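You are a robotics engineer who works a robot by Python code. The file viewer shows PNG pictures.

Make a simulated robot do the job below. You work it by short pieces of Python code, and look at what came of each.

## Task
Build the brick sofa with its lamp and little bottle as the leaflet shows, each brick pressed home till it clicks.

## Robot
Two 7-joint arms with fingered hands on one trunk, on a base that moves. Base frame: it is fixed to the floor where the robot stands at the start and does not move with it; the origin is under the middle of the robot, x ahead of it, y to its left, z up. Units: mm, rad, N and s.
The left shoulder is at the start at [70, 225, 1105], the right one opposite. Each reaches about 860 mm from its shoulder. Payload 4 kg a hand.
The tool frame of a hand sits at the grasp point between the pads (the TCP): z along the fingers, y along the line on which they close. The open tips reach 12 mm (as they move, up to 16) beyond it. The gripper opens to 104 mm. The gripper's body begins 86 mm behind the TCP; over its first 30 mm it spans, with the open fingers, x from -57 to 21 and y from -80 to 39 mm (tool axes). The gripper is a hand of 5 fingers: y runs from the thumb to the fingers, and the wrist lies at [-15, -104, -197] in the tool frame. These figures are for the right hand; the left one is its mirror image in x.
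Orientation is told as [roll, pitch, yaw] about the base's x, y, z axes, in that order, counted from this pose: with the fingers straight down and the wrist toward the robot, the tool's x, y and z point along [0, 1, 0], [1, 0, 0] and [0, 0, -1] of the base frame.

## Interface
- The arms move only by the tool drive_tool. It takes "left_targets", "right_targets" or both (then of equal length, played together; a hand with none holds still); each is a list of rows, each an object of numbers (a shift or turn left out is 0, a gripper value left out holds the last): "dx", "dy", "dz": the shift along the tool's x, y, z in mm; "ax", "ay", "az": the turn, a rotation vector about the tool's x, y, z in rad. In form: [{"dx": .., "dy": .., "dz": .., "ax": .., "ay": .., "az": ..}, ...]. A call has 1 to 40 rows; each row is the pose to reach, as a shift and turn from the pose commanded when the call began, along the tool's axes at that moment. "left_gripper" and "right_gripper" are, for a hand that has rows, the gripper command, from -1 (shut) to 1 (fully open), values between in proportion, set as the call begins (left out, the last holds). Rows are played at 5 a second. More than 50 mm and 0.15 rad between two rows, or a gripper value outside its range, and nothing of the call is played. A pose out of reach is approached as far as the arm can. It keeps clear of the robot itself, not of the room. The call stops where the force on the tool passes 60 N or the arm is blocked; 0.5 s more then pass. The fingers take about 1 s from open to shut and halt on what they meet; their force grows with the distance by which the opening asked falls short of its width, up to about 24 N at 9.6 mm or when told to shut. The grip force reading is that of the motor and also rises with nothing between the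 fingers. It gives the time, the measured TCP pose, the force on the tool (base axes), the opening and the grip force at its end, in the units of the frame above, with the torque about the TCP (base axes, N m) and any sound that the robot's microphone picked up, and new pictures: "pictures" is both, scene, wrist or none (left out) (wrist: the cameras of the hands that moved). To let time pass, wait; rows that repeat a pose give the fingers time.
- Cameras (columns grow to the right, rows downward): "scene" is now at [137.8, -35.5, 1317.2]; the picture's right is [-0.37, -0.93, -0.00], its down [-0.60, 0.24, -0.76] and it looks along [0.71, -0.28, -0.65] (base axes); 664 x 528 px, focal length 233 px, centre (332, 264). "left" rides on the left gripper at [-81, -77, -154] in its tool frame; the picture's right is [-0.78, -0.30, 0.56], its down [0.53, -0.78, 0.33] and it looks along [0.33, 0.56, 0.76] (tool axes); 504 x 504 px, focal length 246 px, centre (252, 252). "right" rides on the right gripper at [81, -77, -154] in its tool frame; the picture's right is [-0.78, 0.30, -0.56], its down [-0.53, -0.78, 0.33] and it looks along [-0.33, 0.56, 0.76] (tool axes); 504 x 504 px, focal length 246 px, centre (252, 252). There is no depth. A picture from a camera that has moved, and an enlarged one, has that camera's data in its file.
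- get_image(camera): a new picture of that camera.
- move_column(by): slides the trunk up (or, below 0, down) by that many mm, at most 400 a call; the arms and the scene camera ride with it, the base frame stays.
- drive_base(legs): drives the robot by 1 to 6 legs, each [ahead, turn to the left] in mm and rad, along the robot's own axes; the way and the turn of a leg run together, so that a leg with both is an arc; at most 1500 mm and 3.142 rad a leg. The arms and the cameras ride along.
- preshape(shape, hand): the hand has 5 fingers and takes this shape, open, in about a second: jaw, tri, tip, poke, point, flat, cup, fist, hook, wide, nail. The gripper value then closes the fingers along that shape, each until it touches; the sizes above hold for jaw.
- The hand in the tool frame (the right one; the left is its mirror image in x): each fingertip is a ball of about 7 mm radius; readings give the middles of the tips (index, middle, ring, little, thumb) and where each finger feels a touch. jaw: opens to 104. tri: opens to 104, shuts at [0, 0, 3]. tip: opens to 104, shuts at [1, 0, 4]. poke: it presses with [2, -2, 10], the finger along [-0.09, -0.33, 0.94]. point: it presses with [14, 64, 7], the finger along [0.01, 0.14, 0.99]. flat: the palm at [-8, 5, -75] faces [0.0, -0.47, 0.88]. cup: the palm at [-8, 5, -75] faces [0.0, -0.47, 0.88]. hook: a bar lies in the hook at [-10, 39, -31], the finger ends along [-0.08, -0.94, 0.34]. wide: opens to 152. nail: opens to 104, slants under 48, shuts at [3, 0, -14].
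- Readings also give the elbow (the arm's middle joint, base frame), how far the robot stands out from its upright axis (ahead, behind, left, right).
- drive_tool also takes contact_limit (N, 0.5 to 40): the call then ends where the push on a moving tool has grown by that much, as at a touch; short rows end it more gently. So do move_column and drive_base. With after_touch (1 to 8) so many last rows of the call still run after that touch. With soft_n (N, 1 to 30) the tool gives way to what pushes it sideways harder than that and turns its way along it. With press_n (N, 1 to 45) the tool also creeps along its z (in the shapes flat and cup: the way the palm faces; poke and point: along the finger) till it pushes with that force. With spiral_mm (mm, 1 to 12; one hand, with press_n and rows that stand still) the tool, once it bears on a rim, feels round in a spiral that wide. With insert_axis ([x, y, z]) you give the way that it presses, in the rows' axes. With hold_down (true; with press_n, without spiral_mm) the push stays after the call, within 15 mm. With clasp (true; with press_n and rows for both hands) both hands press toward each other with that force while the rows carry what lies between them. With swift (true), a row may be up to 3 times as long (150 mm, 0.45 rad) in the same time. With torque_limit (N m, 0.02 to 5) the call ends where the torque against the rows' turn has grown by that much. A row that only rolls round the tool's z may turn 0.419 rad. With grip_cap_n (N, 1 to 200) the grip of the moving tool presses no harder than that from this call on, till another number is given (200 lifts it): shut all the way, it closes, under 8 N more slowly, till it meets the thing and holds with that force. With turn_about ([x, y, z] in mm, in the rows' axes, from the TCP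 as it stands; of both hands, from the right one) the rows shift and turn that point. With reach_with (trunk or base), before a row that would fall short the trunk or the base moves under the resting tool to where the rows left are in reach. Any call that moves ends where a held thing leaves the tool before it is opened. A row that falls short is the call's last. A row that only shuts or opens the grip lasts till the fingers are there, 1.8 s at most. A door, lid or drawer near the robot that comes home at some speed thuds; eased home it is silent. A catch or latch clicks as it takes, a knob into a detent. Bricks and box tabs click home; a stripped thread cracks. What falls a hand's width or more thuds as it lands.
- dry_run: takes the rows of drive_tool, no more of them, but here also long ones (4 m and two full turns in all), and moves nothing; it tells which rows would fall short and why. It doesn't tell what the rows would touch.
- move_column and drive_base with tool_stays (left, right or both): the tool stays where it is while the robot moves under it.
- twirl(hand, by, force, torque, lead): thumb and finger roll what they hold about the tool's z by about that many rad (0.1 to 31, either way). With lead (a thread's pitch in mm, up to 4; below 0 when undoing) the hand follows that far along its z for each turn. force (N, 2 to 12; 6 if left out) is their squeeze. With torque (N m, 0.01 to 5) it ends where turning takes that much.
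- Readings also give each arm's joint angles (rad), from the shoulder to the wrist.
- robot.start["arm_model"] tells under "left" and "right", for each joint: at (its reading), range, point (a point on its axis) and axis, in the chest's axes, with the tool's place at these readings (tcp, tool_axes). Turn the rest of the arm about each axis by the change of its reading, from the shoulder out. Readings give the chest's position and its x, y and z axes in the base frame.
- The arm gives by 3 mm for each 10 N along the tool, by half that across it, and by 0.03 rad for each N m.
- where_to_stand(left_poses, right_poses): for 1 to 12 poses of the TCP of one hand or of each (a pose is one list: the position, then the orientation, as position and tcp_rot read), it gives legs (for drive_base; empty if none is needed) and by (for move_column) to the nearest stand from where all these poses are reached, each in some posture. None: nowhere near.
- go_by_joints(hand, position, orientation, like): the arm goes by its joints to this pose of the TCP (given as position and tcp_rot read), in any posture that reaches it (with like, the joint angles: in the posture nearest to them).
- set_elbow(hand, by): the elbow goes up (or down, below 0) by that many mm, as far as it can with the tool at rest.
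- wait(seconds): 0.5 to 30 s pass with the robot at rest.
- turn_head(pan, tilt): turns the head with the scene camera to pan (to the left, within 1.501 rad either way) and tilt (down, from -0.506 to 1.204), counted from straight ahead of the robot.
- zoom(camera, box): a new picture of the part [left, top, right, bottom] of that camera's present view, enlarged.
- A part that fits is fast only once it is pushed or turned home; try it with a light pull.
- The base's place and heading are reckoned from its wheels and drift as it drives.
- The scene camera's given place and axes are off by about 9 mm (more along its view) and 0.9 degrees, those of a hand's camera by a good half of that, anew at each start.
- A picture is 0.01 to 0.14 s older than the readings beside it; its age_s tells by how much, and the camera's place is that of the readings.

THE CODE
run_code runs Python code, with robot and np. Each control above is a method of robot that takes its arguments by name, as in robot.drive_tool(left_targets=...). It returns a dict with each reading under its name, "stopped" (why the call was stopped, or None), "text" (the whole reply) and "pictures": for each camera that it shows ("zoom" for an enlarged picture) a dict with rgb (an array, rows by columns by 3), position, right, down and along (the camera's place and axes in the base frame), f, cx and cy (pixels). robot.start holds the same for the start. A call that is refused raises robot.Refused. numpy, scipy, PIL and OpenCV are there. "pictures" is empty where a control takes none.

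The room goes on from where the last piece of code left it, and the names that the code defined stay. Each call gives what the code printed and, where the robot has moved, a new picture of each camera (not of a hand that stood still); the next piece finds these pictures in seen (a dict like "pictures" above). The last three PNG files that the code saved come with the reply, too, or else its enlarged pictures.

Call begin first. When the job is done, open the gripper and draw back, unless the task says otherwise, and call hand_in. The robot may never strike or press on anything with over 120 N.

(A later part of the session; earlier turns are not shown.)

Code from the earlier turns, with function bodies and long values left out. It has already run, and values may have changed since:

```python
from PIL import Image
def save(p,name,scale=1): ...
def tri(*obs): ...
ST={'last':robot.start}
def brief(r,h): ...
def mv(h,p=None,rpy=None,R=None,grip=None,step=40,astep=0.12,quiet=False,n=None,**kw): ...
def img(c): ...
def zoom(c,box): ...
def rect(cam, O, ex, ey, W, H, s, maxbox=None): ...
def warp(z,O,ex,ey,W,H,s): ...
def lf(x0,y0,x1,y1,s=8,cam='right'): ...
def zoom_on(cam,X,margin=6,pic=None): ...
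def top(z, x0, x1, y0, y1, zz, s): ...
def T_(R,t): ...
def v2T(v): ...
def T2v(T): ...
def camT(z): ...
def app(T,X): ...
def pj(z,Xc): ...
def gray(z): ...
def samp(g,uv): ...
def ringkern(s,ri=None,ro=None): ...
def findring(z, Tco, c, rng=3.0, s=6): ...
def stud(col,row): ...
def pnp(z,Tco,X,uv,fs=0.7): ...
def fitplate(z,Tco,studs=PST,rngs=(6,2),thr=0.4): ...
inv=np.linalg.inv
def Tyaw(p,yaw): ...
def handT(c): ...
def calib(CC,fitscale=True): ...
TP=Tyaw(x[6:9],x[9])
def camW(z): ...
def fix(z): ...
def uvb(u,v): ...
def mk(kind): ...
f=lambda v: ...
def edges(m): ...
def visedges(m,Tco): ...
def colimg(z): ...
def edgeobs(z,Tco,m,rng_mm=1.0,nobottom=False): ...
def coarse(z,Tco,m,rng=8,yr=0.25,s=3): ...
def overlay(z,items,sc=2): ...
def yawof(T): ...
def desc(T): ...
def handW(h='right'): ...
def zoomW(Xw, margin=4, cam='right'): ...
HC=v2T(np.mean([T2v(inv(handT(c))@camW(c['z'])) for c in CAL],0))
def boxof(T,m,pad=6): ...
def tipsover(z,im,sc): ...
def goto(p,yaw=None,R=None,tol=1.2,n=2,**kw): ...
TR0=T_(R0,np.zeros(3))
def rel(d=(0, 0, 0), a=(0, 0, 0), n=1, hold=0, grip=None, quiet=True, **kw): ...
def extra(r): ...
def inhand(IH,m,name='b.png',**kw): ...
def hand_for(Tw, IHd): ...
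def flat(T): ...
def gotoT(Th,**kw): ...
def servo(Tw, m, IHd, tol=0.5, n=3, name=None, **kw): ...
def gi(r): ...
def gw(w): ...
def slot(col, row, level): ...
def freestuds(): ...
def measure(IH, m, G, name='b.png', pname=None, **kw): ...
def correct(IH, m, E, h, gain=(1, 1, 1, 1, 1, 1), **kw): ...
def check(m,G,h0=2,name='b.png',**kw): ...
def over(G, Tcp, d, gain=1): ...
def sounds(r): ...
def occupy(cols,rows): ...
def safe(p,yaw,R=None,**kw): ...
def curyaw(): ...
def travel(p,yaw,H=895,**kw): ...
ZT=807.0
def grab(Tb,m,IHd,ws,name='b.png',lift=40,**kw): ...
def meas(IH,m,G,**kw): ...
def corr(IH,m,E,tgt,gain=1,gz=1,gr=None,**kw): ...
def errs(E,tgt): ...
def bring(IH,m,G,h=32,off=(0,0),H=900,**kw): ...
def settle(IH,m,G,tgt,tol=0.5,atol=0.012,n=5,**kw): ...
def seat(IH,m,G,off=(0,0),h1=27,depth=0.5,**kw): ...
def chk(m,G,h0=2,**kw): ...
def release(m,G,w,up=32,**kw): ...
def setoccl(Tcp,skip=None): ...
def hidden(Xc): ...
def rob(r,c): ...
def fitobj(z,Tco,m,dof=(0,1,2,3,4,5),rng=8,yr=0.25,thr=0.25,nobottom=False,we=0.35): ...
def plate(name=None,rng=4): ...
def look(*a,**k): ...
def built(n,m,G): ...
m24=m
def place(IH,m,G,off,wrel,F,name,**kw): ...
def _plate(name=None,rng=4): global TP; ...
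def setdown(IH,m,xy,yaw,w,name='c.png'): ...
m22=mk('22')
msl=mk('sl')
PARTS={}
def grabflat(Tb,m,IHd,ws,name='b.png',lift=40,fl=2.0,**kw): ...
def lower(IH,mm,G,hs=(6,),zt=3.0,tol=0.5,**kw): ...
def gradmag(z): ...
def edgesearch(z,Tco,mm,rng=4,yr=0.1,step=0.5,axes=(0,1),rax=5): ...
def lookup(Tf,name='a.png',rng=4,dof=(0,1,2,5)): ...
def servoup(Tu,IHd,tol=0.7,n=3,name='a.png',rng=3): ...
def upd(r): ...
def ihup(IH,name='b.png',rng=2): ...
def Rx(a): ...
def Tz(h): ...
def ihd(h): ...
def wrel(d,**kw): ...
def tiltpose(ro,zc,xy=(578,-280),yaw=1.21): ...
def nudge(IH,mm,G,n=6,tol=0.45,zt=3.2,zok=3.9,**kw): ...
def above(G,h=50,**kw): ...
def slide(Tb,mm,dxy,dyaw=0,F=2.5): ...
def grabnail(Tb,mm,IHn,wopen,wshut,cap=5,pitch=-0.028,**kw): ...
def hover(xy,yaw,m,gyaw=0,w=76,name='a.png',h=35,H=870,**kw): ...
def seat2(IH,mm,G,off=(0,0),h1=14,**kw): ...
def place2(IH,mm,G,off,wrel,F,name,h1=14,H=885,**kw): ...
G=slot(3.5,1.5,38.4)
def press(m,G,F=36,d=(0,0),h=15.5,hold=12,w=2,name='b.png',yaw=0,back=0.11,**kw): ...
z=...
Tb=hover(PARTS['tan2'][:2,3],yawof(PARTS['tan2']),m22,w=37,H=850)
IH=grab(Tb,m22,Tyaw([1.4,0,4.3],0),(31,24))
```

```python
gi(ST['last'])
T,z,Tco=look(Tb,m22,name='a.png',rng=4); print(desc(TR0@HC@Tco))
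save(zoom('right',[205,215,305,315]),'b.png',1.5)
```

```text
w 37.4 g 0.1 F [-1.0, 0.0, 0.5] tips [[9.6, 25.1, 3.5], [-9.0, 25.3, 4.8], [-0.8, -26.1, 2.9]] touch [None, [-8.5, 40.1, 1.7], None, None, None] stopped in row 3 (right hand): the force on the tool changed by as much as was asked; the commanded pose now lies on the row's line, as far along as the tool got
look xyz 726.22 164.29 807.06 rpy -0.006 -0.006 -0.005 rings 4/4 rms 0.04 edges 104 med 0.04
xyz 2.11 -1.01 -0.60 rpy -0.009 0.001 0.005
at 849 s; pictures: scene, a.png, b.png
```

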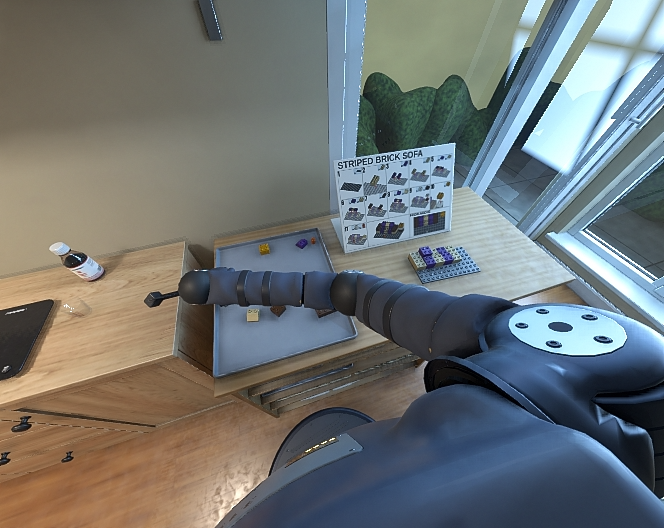

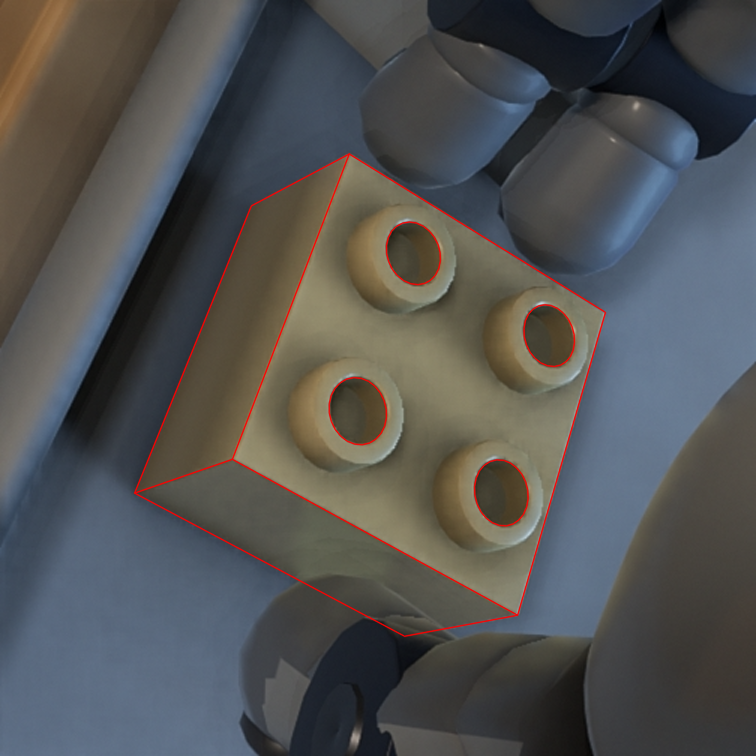

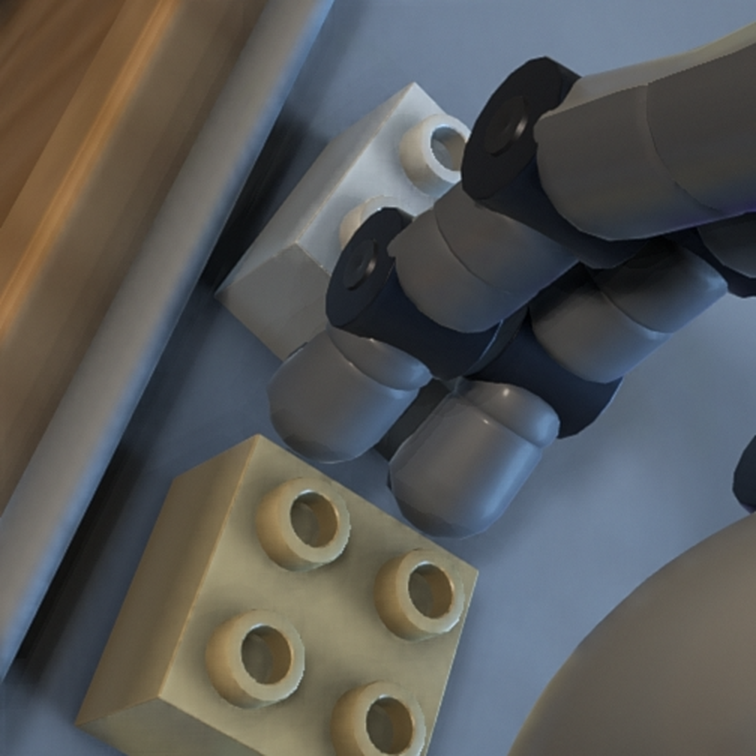

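```python
r=rel((0,0,-1.0),grip=gw(31),hold=3); gi(r)
r=rel((-3,0,-2.0),n=3,contact_limit=3); gi(r)
r=rel((-25,-10,0),n=10,contact_limit=3); gi(r)
r=rel(grip=gw(43),hold=3); r=rel((0,0,25),n=2)
Tb=flat(look(Tyaw([698,154,ZT],0),m22,name='a.png',rng=10,yr=0.4)[0])
IH=grab(Tb,m22,Tyaw([0,0,4.3],0),(31,24))
```

```text
w 30.8 g 0.1 F [0.3, -0.6, 0.1] tips [[9.1, 22.5, 4.8], [-9.3, 22.6, 3.8], [0.3, -24.6, 2.5]] touch None None
w 30.4 g 0.0 F [-0.1, -0.1, 0.8] tips [[9.1, 22.5, 4.8], [-9.3, 22.1, 4.0], [0.3, -24.6, 2.5]] touch None None
w 30.4 g 0.0 F [-0.3, -0.5, -0.3] tips [[9.1, 22.5, 4.8], [-9.3, 22.1, 4.0], [0.3, -24.6, 2.5]] touch None None
look xyz 696.81 155.19 807.73 rpy -0.004 -0.004 -0.018 rings 4/4 rms 0.03 edges 98 med 0.03
look xyz 696.30 154.23 807.55 rpy -0.007 -0.005 -0.017 rings 4/4 rms 0.04 edges 102 med 0.04
  off [-1.27 -1.81 -0.51] 0.0
look xyz 696.26 153.86 807.20 rpy -0.005 -0.005 -0.019 rings 4/4 rms 0.04 edges 106 med 0.03
  off [-0.44  0.08  0.57] 0.0
look xyz 696.72 153.24 808.17 rpy -0.004 -0.007 -0.020 rings 4/4 rms 0.04 edges 115 med 0.04
  off [1.15 0.99 0.22] 0.001
look xyz 696.80 153.08 807.86 rpy -0.007 -0.007 -0.018 rings 4/4 rms 0.05 edges 115 med 0.04
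  off [ 0.19  1.1  -0.67] 0.001
look xyz 696.27 155.12 808.21 rpy -0.004 -0.007 -0.019 rings 4/4 rms 0.05 edges 112 med 0.04
  off [ 0.4  -0.29 -0.32] 0.001
w 28.5 g 10.9 F [-0.5, 0.6, -0.4] tips [[9.8, 20.3, 3.8], [-9.1, 20.5, 4.5], [0.4, -20.9, 3.1]] touch [[8.8, 16.2, 4.0], [-8.8, 16.0, 3.4], None, None, [-0.2, -15.4, 2.6]] None
w 27.6 g 8.5 F [-0.1, -0.3, -0.4] tips [[7.9, 22.1, 4.0], [-8.6, 20.3, 4.6], [0.4, -20.9, 3.1]] touch [[8.5, 16.1, 3.6], [-8.9, 16.4, 3.9], None, None, [-0.3, -15.1, 3.0]] None
inhand xyz 0.54 -0.13 4.24 rpy 0.004 0.005 -0.036 rings 4/4 rms 0.04 edges 87 med 0.05
at 866 s; pictures: scene, right, a.png, b.png
```

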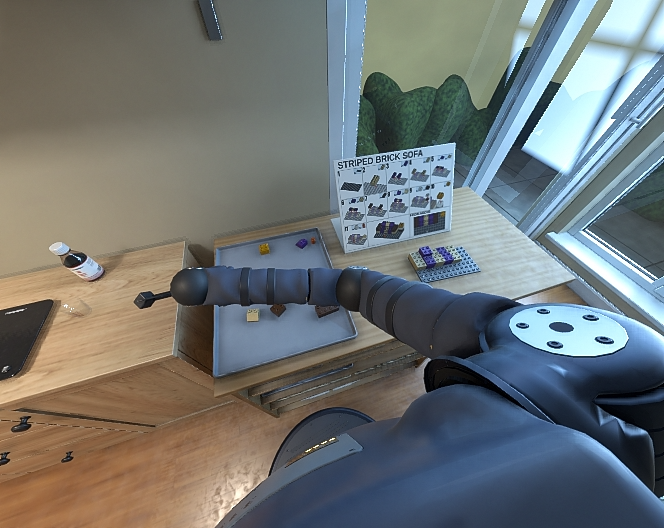

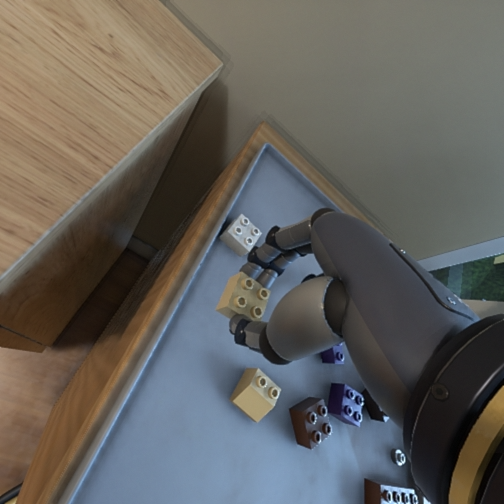

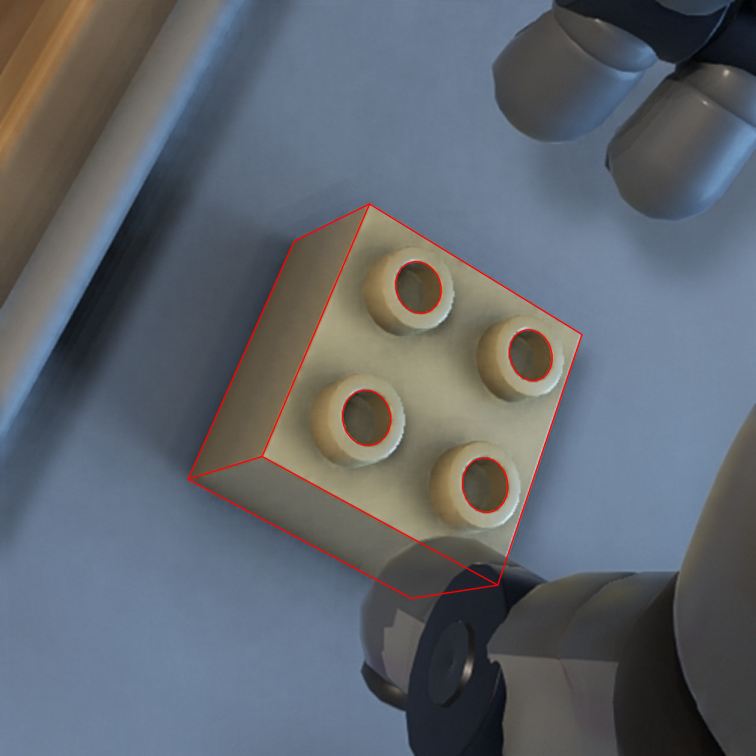

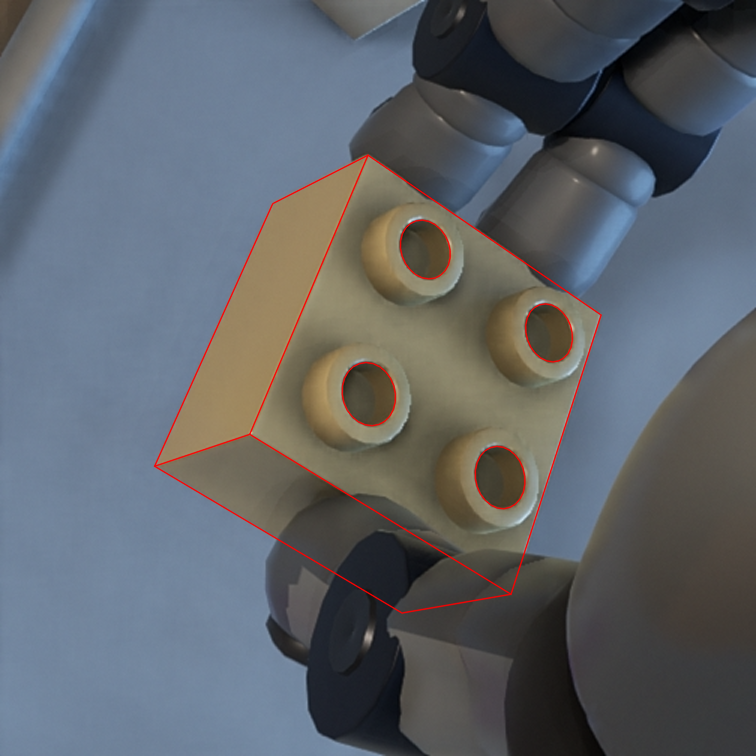

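```python
G=slot(5.5,1.5,38.4)
place2(IH,m22,G,(1.2,-1.8),40,24,'tan22',h1=26)
```

```text
err(bottom) xyz 1.37 -2.07 42.19 rpy -0.023 0.002 0.009 | IH xyz 0.71 -0.29 3.68 rpy -0.019 0.004 -0.026 | rings 4/4 rms 0.03 edges 85 med 0.05 | plate 43 0.06
err(bottom) xyz -0.43 -2.09 32.04 rpy 0.012 0.011 -0.010 | IH xyz 0.70 -0.24 4.02 rpy -0.009 0.011 -0.038 | rings 4/4 rms 0.02 edges 84 med 0.04 | plate 43 0.05
err(bottom) xyz 2.07 -2.21 28.29 rpy 0.000 -0.011 -0.005 | IH xyz 0.61 -0.21 4.01 rpy -0.017 0.006 -0.041 | rings 4/4 rms 0.02 edges 85 med 0.05 | plate 43 0.07
err(bottom) xyz 0.63 -2.12 26.26 rpy -0.008 0.001 0.003 | IH xyz 0.57 -0.16 4.07 rpy -0.018 0.007 -0.042 | rings 4/4 rms 0.02 edges 85 med 0.06 | plate 44 0.07
err(bottom) xyz 0.90 -1.40 10.34 rpy 0.002 -0.002 0.014 | IH xyz 0.43 -0.07 4.24 rpy -0.018 0.005 -0.032 | rings 4/4 rms 0.03 edges 66 med 0.05 | plate 45 0.06
err(bottom) xyz 1.14 -0.91 8.21 rpy 0.001 -0.003 -0.003 | IH xyz 0.38 -0.02 4.31 rpy -0.019 0.004 -0.033 | rings 4/4 rms 0.03 edges 64 med 0.06 | plate 44 0.07
err(bottom) xyz -0.28 -0.29 8.15 rpy -0.000 0.016 -0.008 | IH xyz 0.62 0.34 4.56 rpy -0.016 0.017 -0.039 | rings 4/4 rms 0.04 edges 66 med 0.08 | plate 44 0.06
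err(bottom) xyz -0.48 0.54 4.59 rpy -0.014 0.014 -0.005 | IH xyz 0.41 0.44 5.01 rpy -0.030 0.016 -0.039 | rings 4/4 rms 0.03 edges 55 med 0.08 | plate 44 0.06
w 28.4 g 10.5 F [1.3, -0.2, 1.5] tips [[7.7, 22.4, 4.1], [-7.8, 21.0, 3.4], [-0.4, -20.1, 1.8]] touch [[8.0, 16.8, 3.7], [-7.6, 16.2, 2.9], None, None, [-0.2, -14.5, 2.3]] None
check xyz -0.33 0.33 4.14 rpy -0.016 0.011 -0.001 | rings 4/4 rms 0.03 edges 63 med 0.05 | plate 43 0.07
w 0.0 g 5.1 F [-2.9, -3.3, 23.2] tips [[7.4, -1.4, 3.1], [-9.8, -0.5, 3.0], [-1.1, 0.1, 0.6]] touch None None
SOUND ['heard: click']
check xyz -0.19 0.33 0.73 rpy -0.004 -0.001 -0.002 | rings 4/4 rms 0.04 edges 70 med 0.03 | plate 41 0.05
CLICK xyz 627.00 -534.16 790.16 rpy 0.000 0.000 -0.117
at 900 s; pictures: scene, right, a.png, b.png
```

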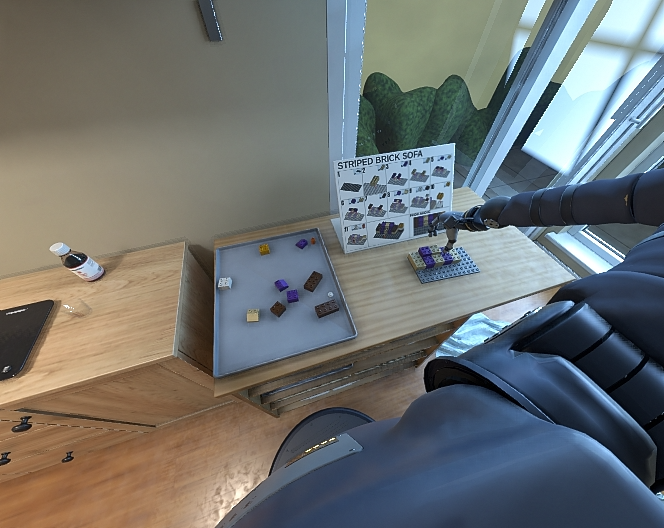

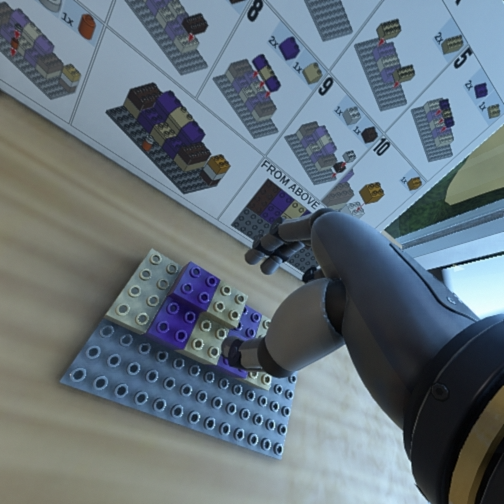

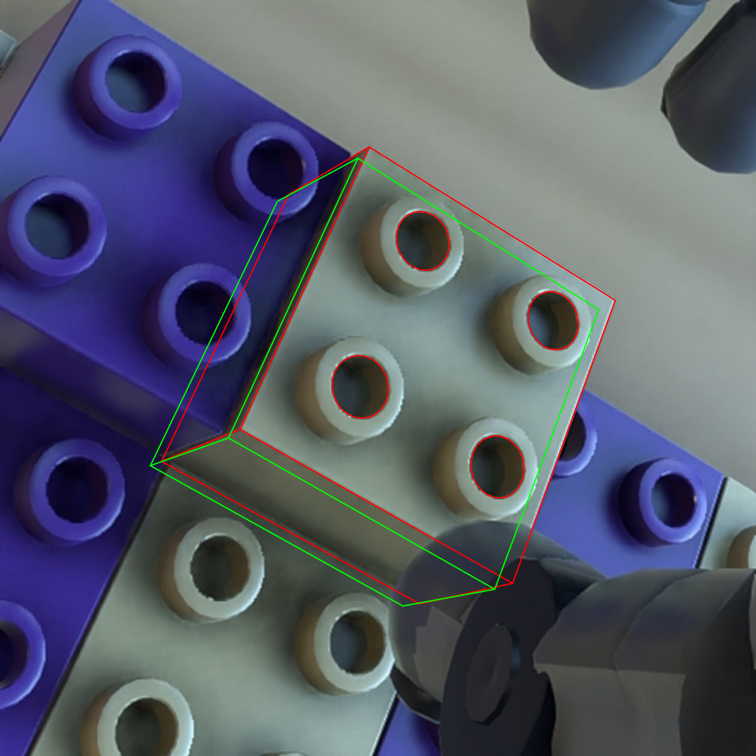

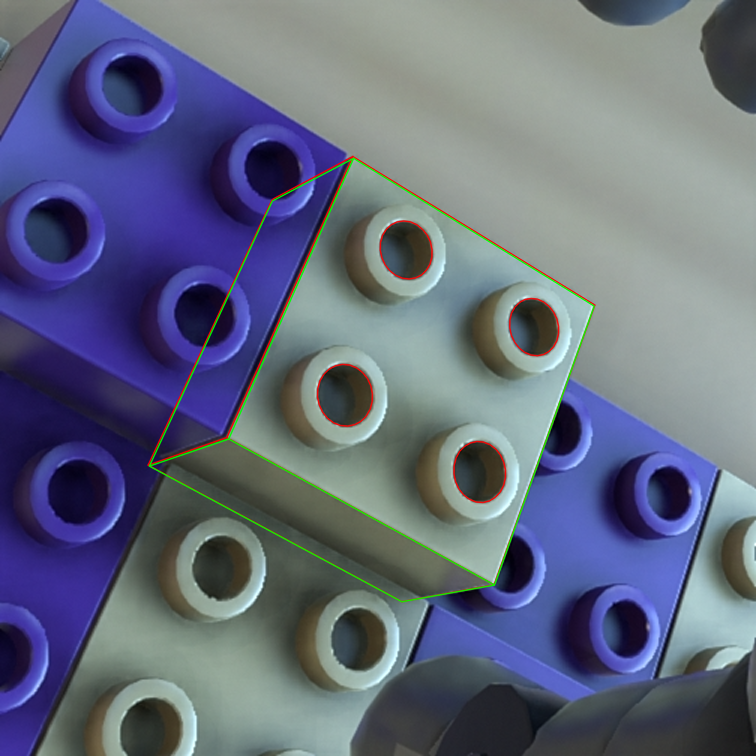

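```python
travel([650,-110,865],0.3,H=880,grip=gw(43)); upd(robot.wait(seconds=0.5))
z=zoomW(np.array([[a,b,795] for a in (570,750) for b in (-150,60)]),5)
Image.fromarray(top(fix(z),560,760,-170,70,803,4)).save('a.png')
for n,xy,yw,mm in [('pur2a',(666,-26),-0.1,m22),('br2',(638,24),0.61,m22),('br4a',(698,-100),-0.815,m24),('br4b',(594,-111),1.63,m24),('psl2',(717,-4),1.85,msl)]:
    T,z,Tco=look(Tyaw([*xy,ZT],yw),mm,name='b.png' if n=='psl2' else None,rng=8,yr=0.3,dof=(0,1,2,5)); PARTS[n]=flat(T)
```

```text
look xyz 666.71 -26.27 807.29 rpy 0.000 0.000 -0.106 rings 4/4 rms 0.04 edges 100 med 0.06
look xyz 638.59 23.20 807.10 rpy 0.000 0.000 0.611 rings 4/4 rms 0.05 edges 87 med 0.06
look xyz 697.82 -99.99 807.31 rpy 0.000 0.000 -0.812 rings 7/8 rms 0.03 edges 122 med 0.09
look xyz 593.52 -110.20 808.37 rpy 0.000 0.000 1.642 rings 8/8 rms 0.06 edges 144 med 0.05
look xyz 719.76 -2.66 806.30 rpy -0.000 0.000 1.902 rings 2/2 rms 0.09 edges 76 med 0.06
at 908 s; pictures: scene, right, a.png, b.png
```

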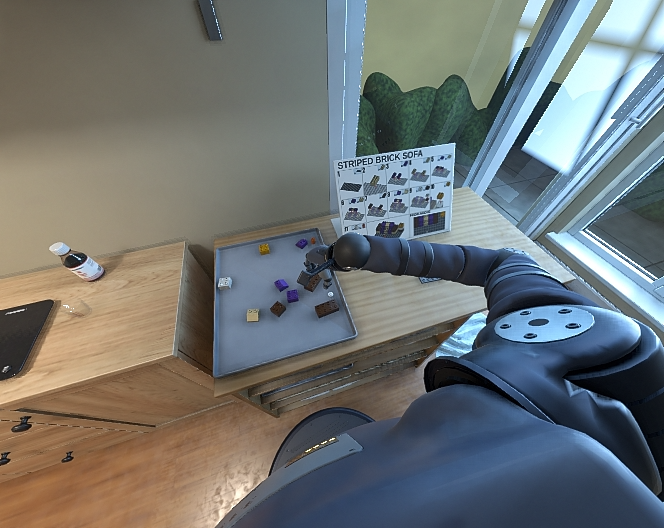

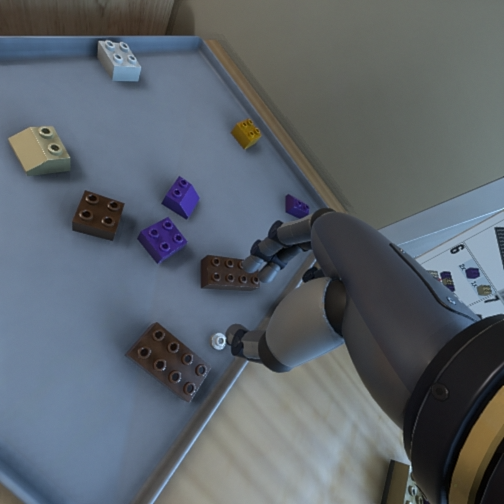

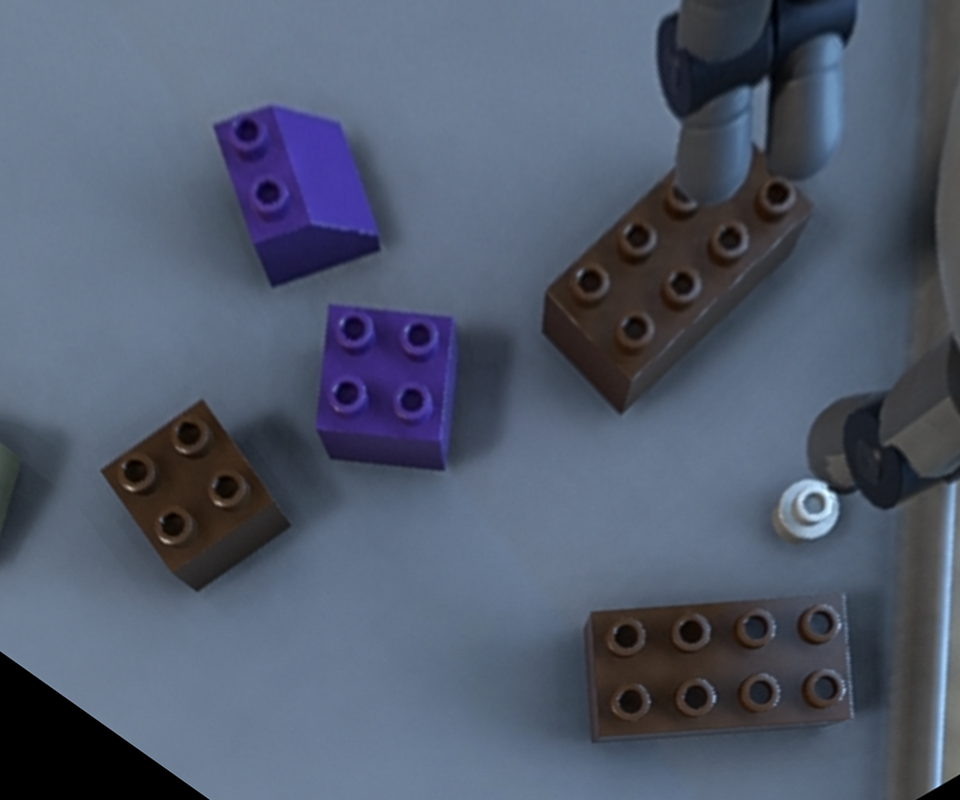

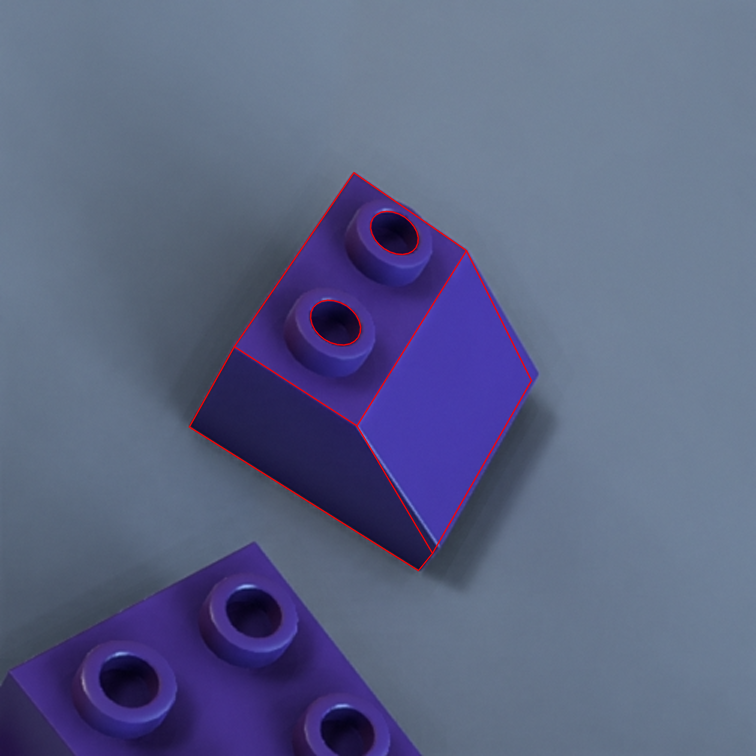

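```python
LIP=6.4
Tb=hover(PARTS['pur2a'][:2,3],yawof(PARTS['pur2a']),m22,w=40,H=855)
IH=grab(Tb,m22,Tyaw([0.5,0,4.3],0),(31,24))
```

```text
look xyz 667.95 -26.06 807.90 rpy 0.001 -0.002 -0.101 rings 4/4 rms 0.03 edges 105 med 0.05
look xyz 665.72 -26.23 807.08 rpy 0.001 -0.003 -0.105 rings 4/4 rms 0.03 edges 101 med 0.05
  off [-1.1   0.37  0.05] -0.003
look xyz 667.38 -25.86 807.29 rpy 0.001 -0.005 -0.103 rings 4/4 rms 0.04 edges 108 med 0.05
  off [ 0.16 -0.13  0.09] -0.002
look xyz 668.02 -26.20 807.44 rpy 0.000 -0.007 -0.103 rings 4/4 rms 0.03 edges 107 med 0.04
  off [0.45 1.09 0.15] -0.002
look xyz 666.24 -25.59 806.72 rpy 0.000 -0.003 -0.104 rings 4/4 rms 0.03 edges 105 med 0.03
  off [ 0.14  0.78 -1.07] 0.002
look xyz 666.81 -26.04 805.80 rpy 0.000 -0.005 -0.105 rings 4/4 rms 0.03 edges 107 med 0.04
  off [0.18 0.71 1.14] 0.002
w 28.3 g 10.0 F [-0.2, 0.0, -0.5] tips [[8.7, 21.3, 3.9], [-9.0, 21.2, 4.1], [0.1, -20.6, 2.7]] touch [[8.0, 16.4, 3.9], [-9.2, 15.7, 4.3], None, None, [0.8, -15.8, 2.4]] None
w 28.6 g 11.3 F [-0.1, 0.3, 0.2] tips [[7.6, 20.6, 4.4], [-9.0, 21.2, 4.1], [0.1, -20.6, 2.7]] touch [[8.0, 16.4, 3.9], [-9.0, 16.2, 4.4], None, None, [-0.3, -14.9, 3.5]] None
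inhand xyz 0.43 0.81 5.95 rpy -0.021 0.001 0.024 rings 4/4 rms 0.02 edges 82 med 0.04
at 921 s; pictures: scene, right, a.png, b.png
```

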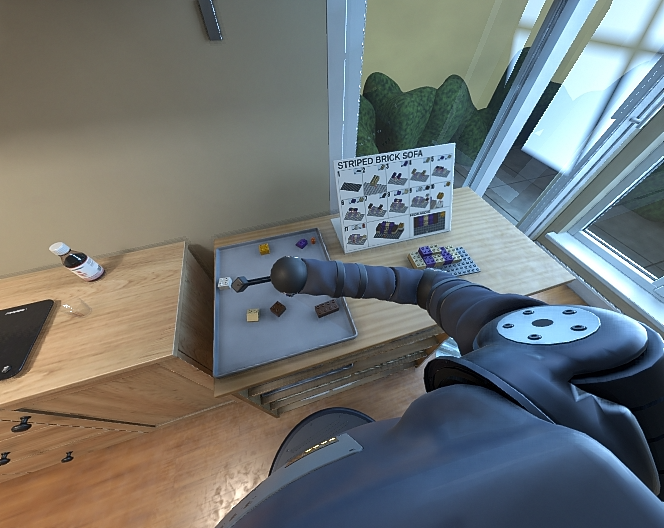

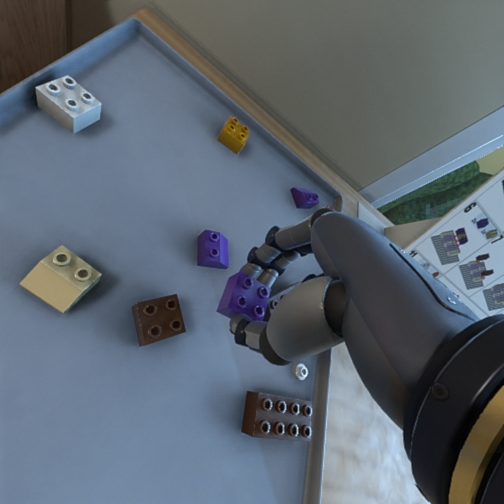

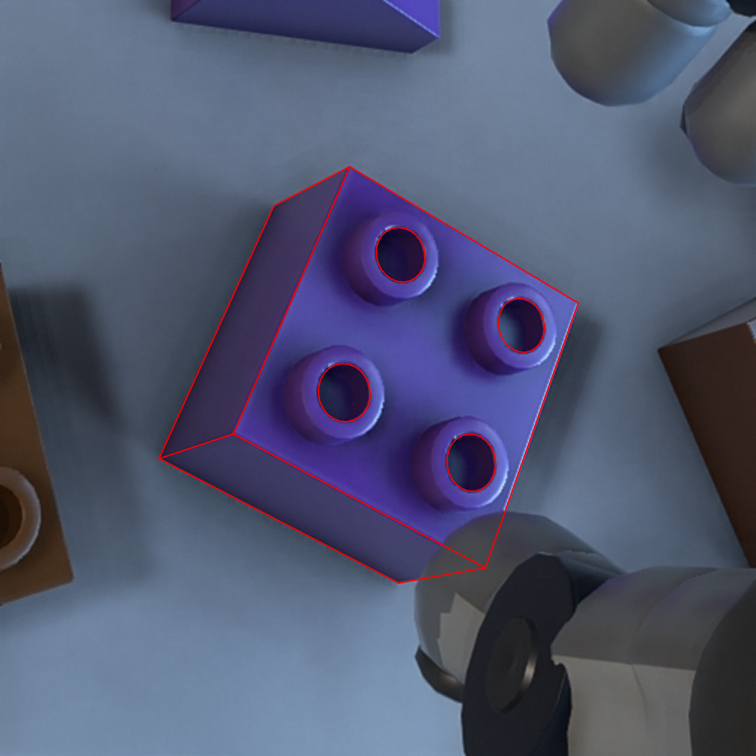

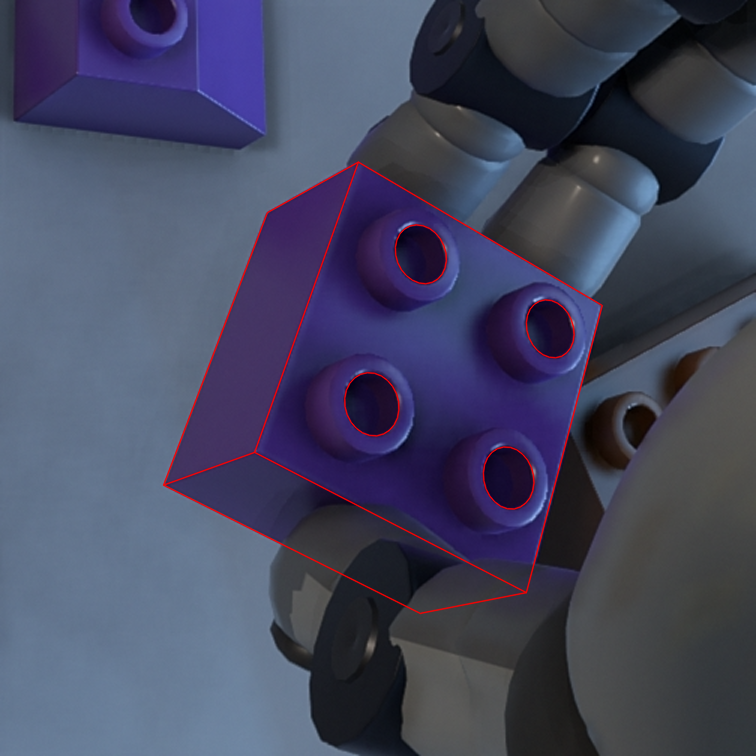

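```python
G=slot(7.5,1.5,38.4)
place2(IH,m22,G,(1.2,-1.8),40,24,'pur22',h1=26)
```

```text
err(bottom) xyz -2.22 -3.61 37.71 rpy -0.016 0.016 -0.003 | IH xyz 0.58 0.37 5.22 rpy -0.017 0.006 0.027 | rings 4/4 rms 0.03 edges 79 med 0.06 | plate 41 0.06
err(bottom) xyz 2.25 -2.64 31.78 rpy -0.003 -0.007 0.005 | IH xyz 0.58 0.37 5.22 rpy -0.017 0.006 0.027 | rings 4/4 rms 0.03 edges 81 med 0.04 | plate 42 0.05
err(bottom) xyz 2.49 -2.53 26.91 rpy -0.001 0.002 -0.004 | IH xyz 0.59 0.37 5.22 rpy -0.016 0.006 0.027 | rings 4/4 rms 0.03 edges 77 med 0.04 | plate 42 0.07
err(bottom) xyz 1.53 -1.34 26.63 rpy -0.001 0.004 0.005 | IH xyz 0.54 0.42 5.31 rpy -0.016 0.008 0.026 | rings 4/4 rms 0.03 edges 76 med 0.06 | plate 42 0.06
err(bottom) xyz 1.27 -0.63 10.45 rpy 0.003 0.004 0.006 | IH xyz 0.46 0.50 5.50 rpy -0.013 0.008 0.028 | rings 4/4 rms 0.03 edges 67 med 0.05 | plate 41 0.06
err(bottom) xyz 0.78 -0.26 8.24 rpy 0.001 -0.005 -0.003 | IH xyz 0.45 0.49 5.50 rpy -0.013 0.008 0.027 | rings 4/4 rms 0.03 edges 62 med 0.04 | plate 41 0.05
err(bottom) xyz 1.04 -0.36 6.93 rpy -0.001 -0.003 -0.002 | IH xyz 0.48 0.46 5.44 rpy -0.015 0.009 0.028 | rings 4/4 rms 0.03 edges 68 med 0.05 | plate 41 0.06
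err(bottom) xyz 0.96 -0.26 7.71 rpy 0.001 0.005 -0.002 | IH xyz 0.51 0.42 5.37 rpy -0.015 0.008 0.029 | rings 4/4 rms 0.03 edges 68 med 0.05 | plate 41 0.05
err(bottom) xyz -0.76 0.37 7.69 rpy 0.004 0.005 -0.002 | IH xyz 0.41 0.52 5.56 rpy -0.012 0.008 0.028 | rings 4/4 rms 0.03 edges 62 med 0.04 | plate 41 0.06
err(bottom) xyz -0.15 -0.12 4.13 rpy 0.002 -0.000 0.005 | IH xyz 0.50 0.42 5.48 rpy -0.012 0.007 0.029 | rings 4/4 rms 0.03 edges 59 med 0.06 | plate 41 0.05
w 28.6 g 11.1 F [0.4, 0.7, 0.0] tips [[7.6, 20.6, 4.4], [-9.0, 21.2, 4.1], [-0.5, -21.2, 1.9]] touch [[8.1, 16.3, 4.0], [-8.5, 15.6, 3.3], None, None, [-0.2, -15.2, 2.4]] None
check xyz 0.17 0.09 3.55 rpy 0.023 0.013 0.004 | rings 4/4 rms 0.04 edges 75 med 0.05 | plate 40 0.07
w 0.0 g 23.8 F [-3.9, -1.7, 24.3] tips [[7.8, 1.4, 3.0], [-9.6, 0.2, 1.5], [0.5, 2.9, -0.4]] touch None None
SOUND ['heard: click']
check xyz 0.01 0.15 0.05 rpy 0.002 0.003 -0.001 | rings 4/4 rms 0.02 edges 68 med 0.05 | plate 40 0.05
CLICK xyz 627.10 -534.02 790.72 rpy 0.000 0.000 -0.117
at 955 s; pictures: scene, right, a.png, b.png
```

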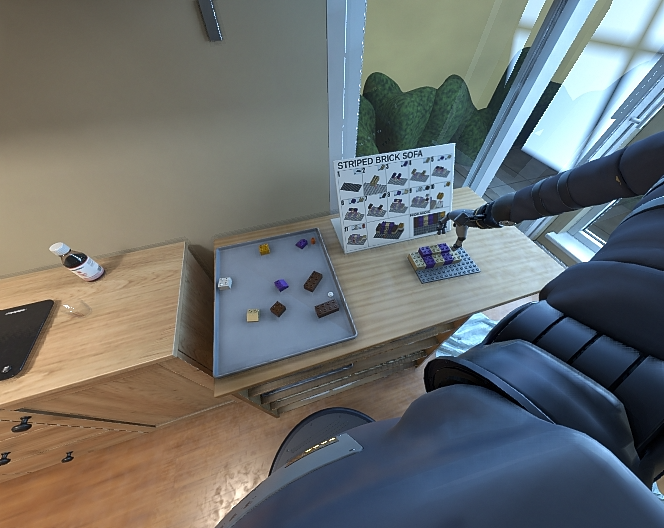

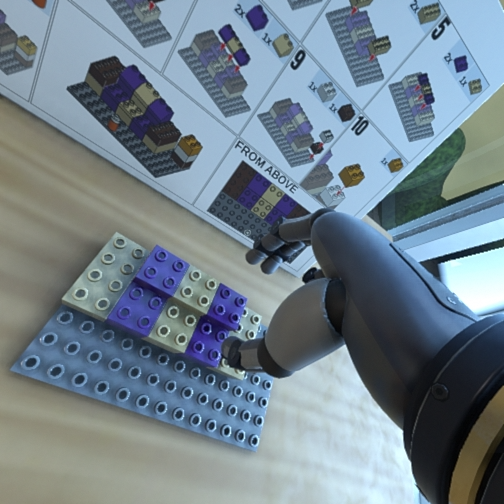

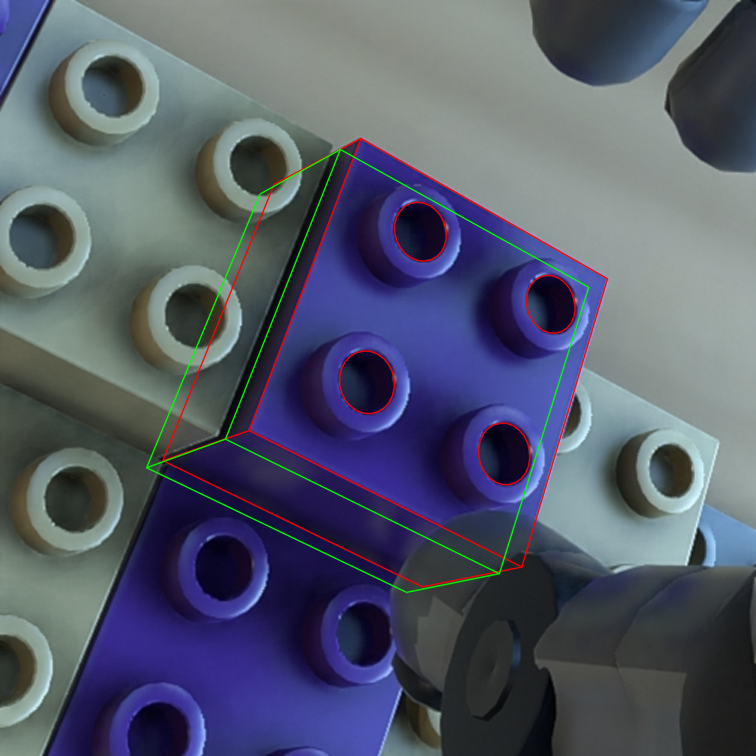

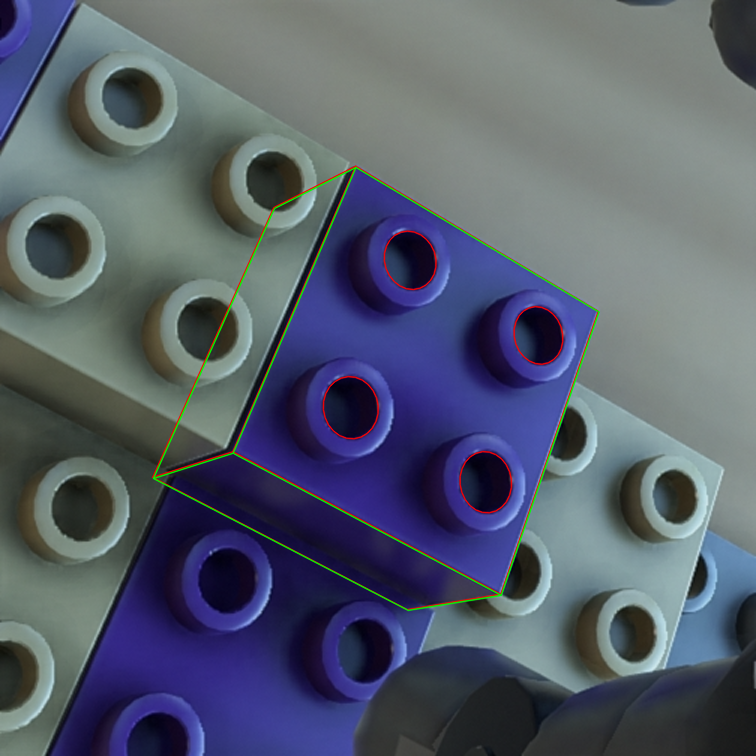

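```python
print(ST['last']['right_joint angles'])
T=PARTS['br4a']
Tb=hover(T[:2,3],yawof(T),m24,w=76,H=880); print(ST['last']['right_joint angles'])
IH=grab(Tb,m24,Tyaw([0,0,7.5],0),(60,52))
```

```text
[-0.368, 1.967, -0.606, 1.621, 1.016, 0.014, 1.108]
look xyz 698.31 -98.86 807.47 rpy -0.001 0.002 -0.812 rings 8/8 rms 0.03 edges 134 med 0.11
[0.977, 0.579, -1.323, 1.84, 0.506, -1.943, 2.04]
look xyz 697.31 -99.23 807.94 rpy -0.002 0.001 -0.813 rings 8/8 rms 0.05 edges 129 med 0.09
  off [-1.93 -0.52  1.15] -0.002
look xyz 699.44 -99.32 808.11 rpy -0.003 -0.000 -0.811 rings 8/8 rms 0.05 edges 133 med 0.09
  off [ 0.41 -0.53  0.17] -0.002
look xyz 698.66 -99.33 807.82 rpy -0.005 -0.000 -0.811 rings 8/8 rms 0.05 edges 123 med 0.09
  off [-1.36 -0.74 -0.45] 0.005
look xyz 698.34 -99.13 808.19 rpy -0.006 -0.003 -0.812 rings 8/8 rms 0.06 edges 126 med 0.09
  off [-0.43 -0.38 -0.35] 0.004
w 56.9 g 11.5 F [-0.6, 1.1, 0.0] tips [[9.4, 37.1, 3.4], [-10.2, 37.4, 4.1], [-0.5, -35.4, 2.8]] touch [[9.4, 33.0, 4.5], [-8.3, 33.2, 4.2], None, None, [0.2, -31.0, 2.8]] None
w 57.5 g 13.0 F [-1.2, 1.0, -0.2] tips [[9.4, 37.1, 3.4], [-10.2, 37.4, 4.1], [-0.5, -35.4, 2.8]] touch [[9.0, 33.0, 4.6], [-8.7, 33.0, 3.2], None, None, [0.5, -30.9, 3.2]] None
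inhand xyz 0.81 -0.41 7.40 rpy -0.013 0.004 -0.002 rings 8/8 rms 0.05 edges 123 med 0.12
at 971 s; pictures: scene, right, a.png, b.png
```

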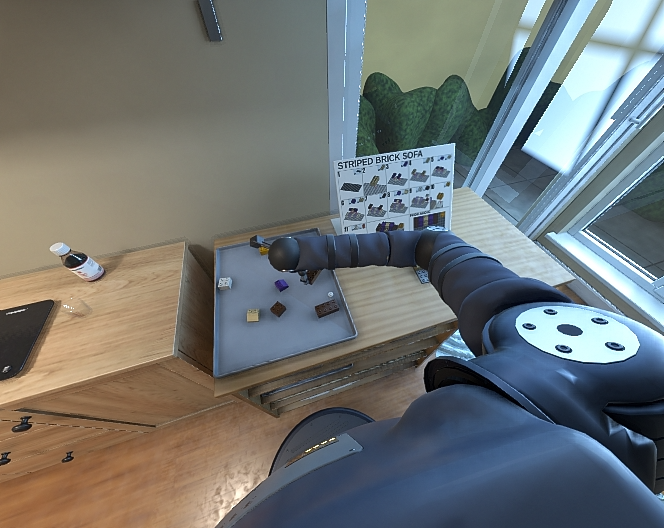

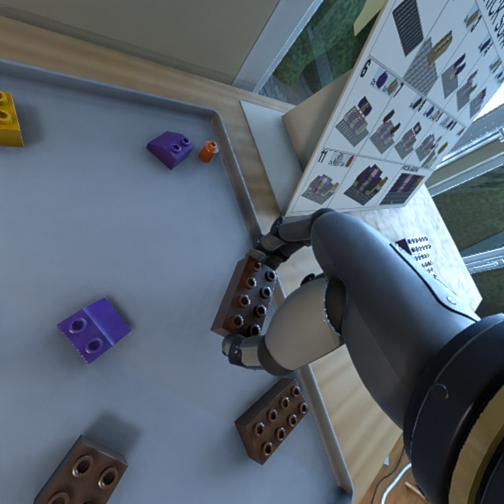

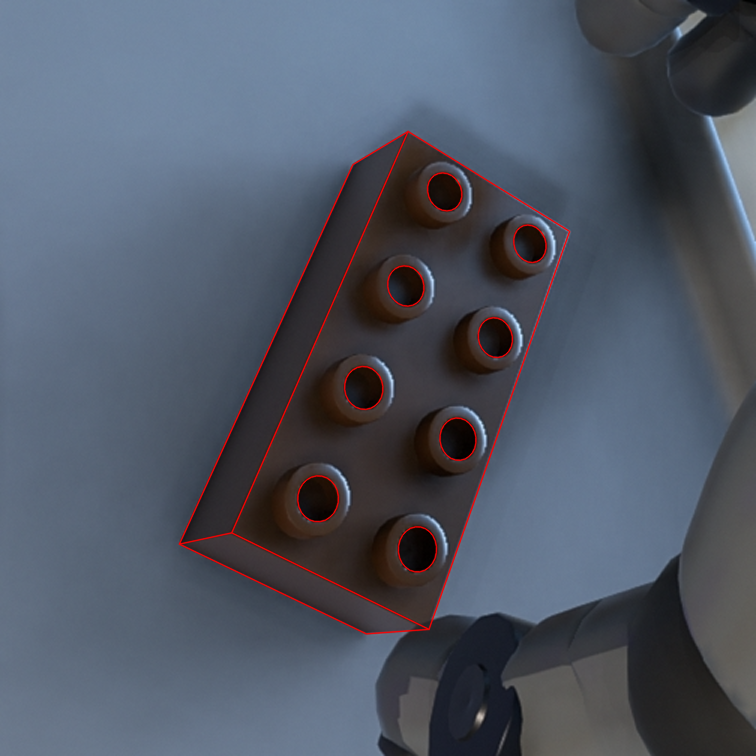

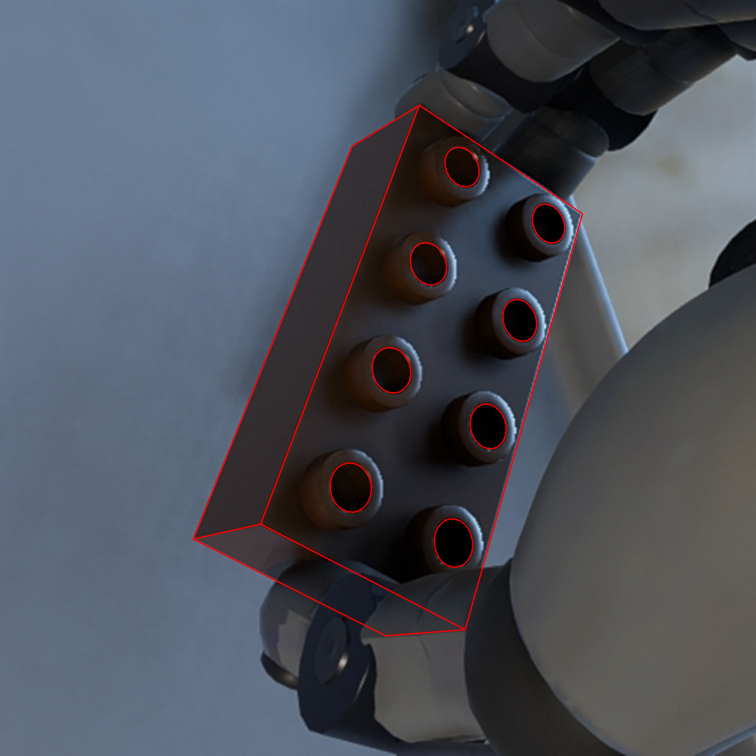

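```python
safe(np.array([680,-100,960.]),-0.3)
r=upd(robot.move_column(by=-75)); print(r['stopped'],r['right_position'],r['chest position'])
G=slot(1.5,2.5,38.4)
place2(IH,m24,G,(0,1.8),74,34,'br24',h1=26); print(ST['last']['right_joint angles'])
```

```text
None [680.0, -100.2, 883.4] [159.8, 0.6, 1123.4]
err(bottom) xyz 2.22 2.65 39.85 rpy -0.014 -0.001 0.001 | IH xyz 0.94 -0.55 6.87 rpy -0.009 0.000 0.001 | rings 8/8 rms 0.03 edges 119 med 0.09 | plate 46 0.05
err(bottom) xyz -0.87 2.52 30.59 rpy 0.006 0.006 0.000 | IH xyz 0.90 -0.49 6.94 rpy -0.008 0.002 0.001 | rings 8/8 rms 0.03 edges 117 med 0.10 | plate 46 0.06
err(bottom) xyz -0.47 2.24 28.33 rpy -0.003 -0.002 0.001 | IH xyz 0.93 -0.54 6.87 rpy -0.007 0.000 0.001 | rings 8/8 rms 0.03 edges 111 med 0.09 | plate 45 0.04
err(bottom) xyz -1.18 2.15 26.64 rpy 0.005 -0.004 0.001 | IH xyz 0.90 -0.51 6.95 rpy -0.008 0.001 0.001 | rings 8/8 rms 0.03 edges 116 med 0.08 | plate 45 0.05
err(bottom) xyz -0.09 1.73 26.42 rpy -0.004 -0.002 0.001 | IH xyz 0.91 -0.52 6.89 rpy -0.008 0.001 0.001 | rings 8/8 rms 0.03 edges 118 med 0.10 | plate 45 0.04
err(bottom) xyz -0.03 1.65 12.98 rpy -0.005 0.000 0.000 | IH xyz 0.81 -0.41 7.12 rpy -0.008 0.002 0.000 | rings 8/8 rms 0.03 edges 118 med 0.08 | plate 44 0.06
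err(bottom) xyz -1.26 0.89 7.94 rpy 0.007 0.008 -0.000 | IH xyz 0.79 -0.38 7.19 rpy -0.007 0.003 -0.000 | rings 8/8 rms 0.04 edges 124 med 0.07 | plate 41 0.05
err(bottom) xyz 0.05 0.52 7.99 rpy 0.005 0.000 -0.001 | IH xyz 0.77 -0.35 7.23 rpy -0.008 0.004 -0.001 | rings 8/8 rms 0.04 edges 125 med 0.07 | plate 42 0.05
right p [659.8, -448.3, 827.0] rpy [0.002, -0.003, -0.118] F [-0.3, -0.1, 2.0] w 57.5 g 14.5 stop stopped in row 4 (right hand): the force on the tool changed by as much as was asked; the commanded pose now lies on the row's line, as far along as the tool got {}
err(bottom) xyz -0.17 0.21 4.02 rpy 0.005 0.005 -0.001 | IH xyz 1.11 -0.54 6.96 rpy 0.002 0.007 0.001 | rings 8/8 rms 0.03 edges 123 med 0.05 | plate 42 0.05
w 57.5 g 14.1 F [-0.5, -0.5, 1.0] tips [[9.4, 37.1, 3.4], [-8.3, 37.1, 4.7], [-0.5, -35.4, 2.8]] touch [[9.1, 32.6, 4.2], [-8.0, 32.6, 4.0], None, None, [1.1, -31.7, 2.2]] None
check xyz -0.11 0.09 3.92 rpy 0.007 0.004 -0.000 | rings 8/8 rms 0.03 edges 141 med 0.05 | plate 42 0.05
w 0.2 g 24.1 F [3.0, -0.6, 32.8] tips [[9.7, -2.3, 2.6], [-10.0, -6.8, -1.4], [0.9, 3.8, -1.8]] touch [[8.0, 1.5, 7.3], None, None, None, None] None
SOUND ['heard: click']
PLATE changed? [-1.18 -5.95 -1.23] 47
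check xyz -0.09 0.05 0.39 rpy 0.001 0.000 -0.000 | rings 7/8 rms 0.03 edges 135 med 0.04 | plate 47 0.06
CLICK xyz 626.01 -539.97 789.75 rpy 0.000 0.000 -0.114
[0.932, 1.798, -1.279, 1.984, 1.093, -0.675, 0.77]
at 1008 s; pictures: scene, right, left, a.png, b.png
```

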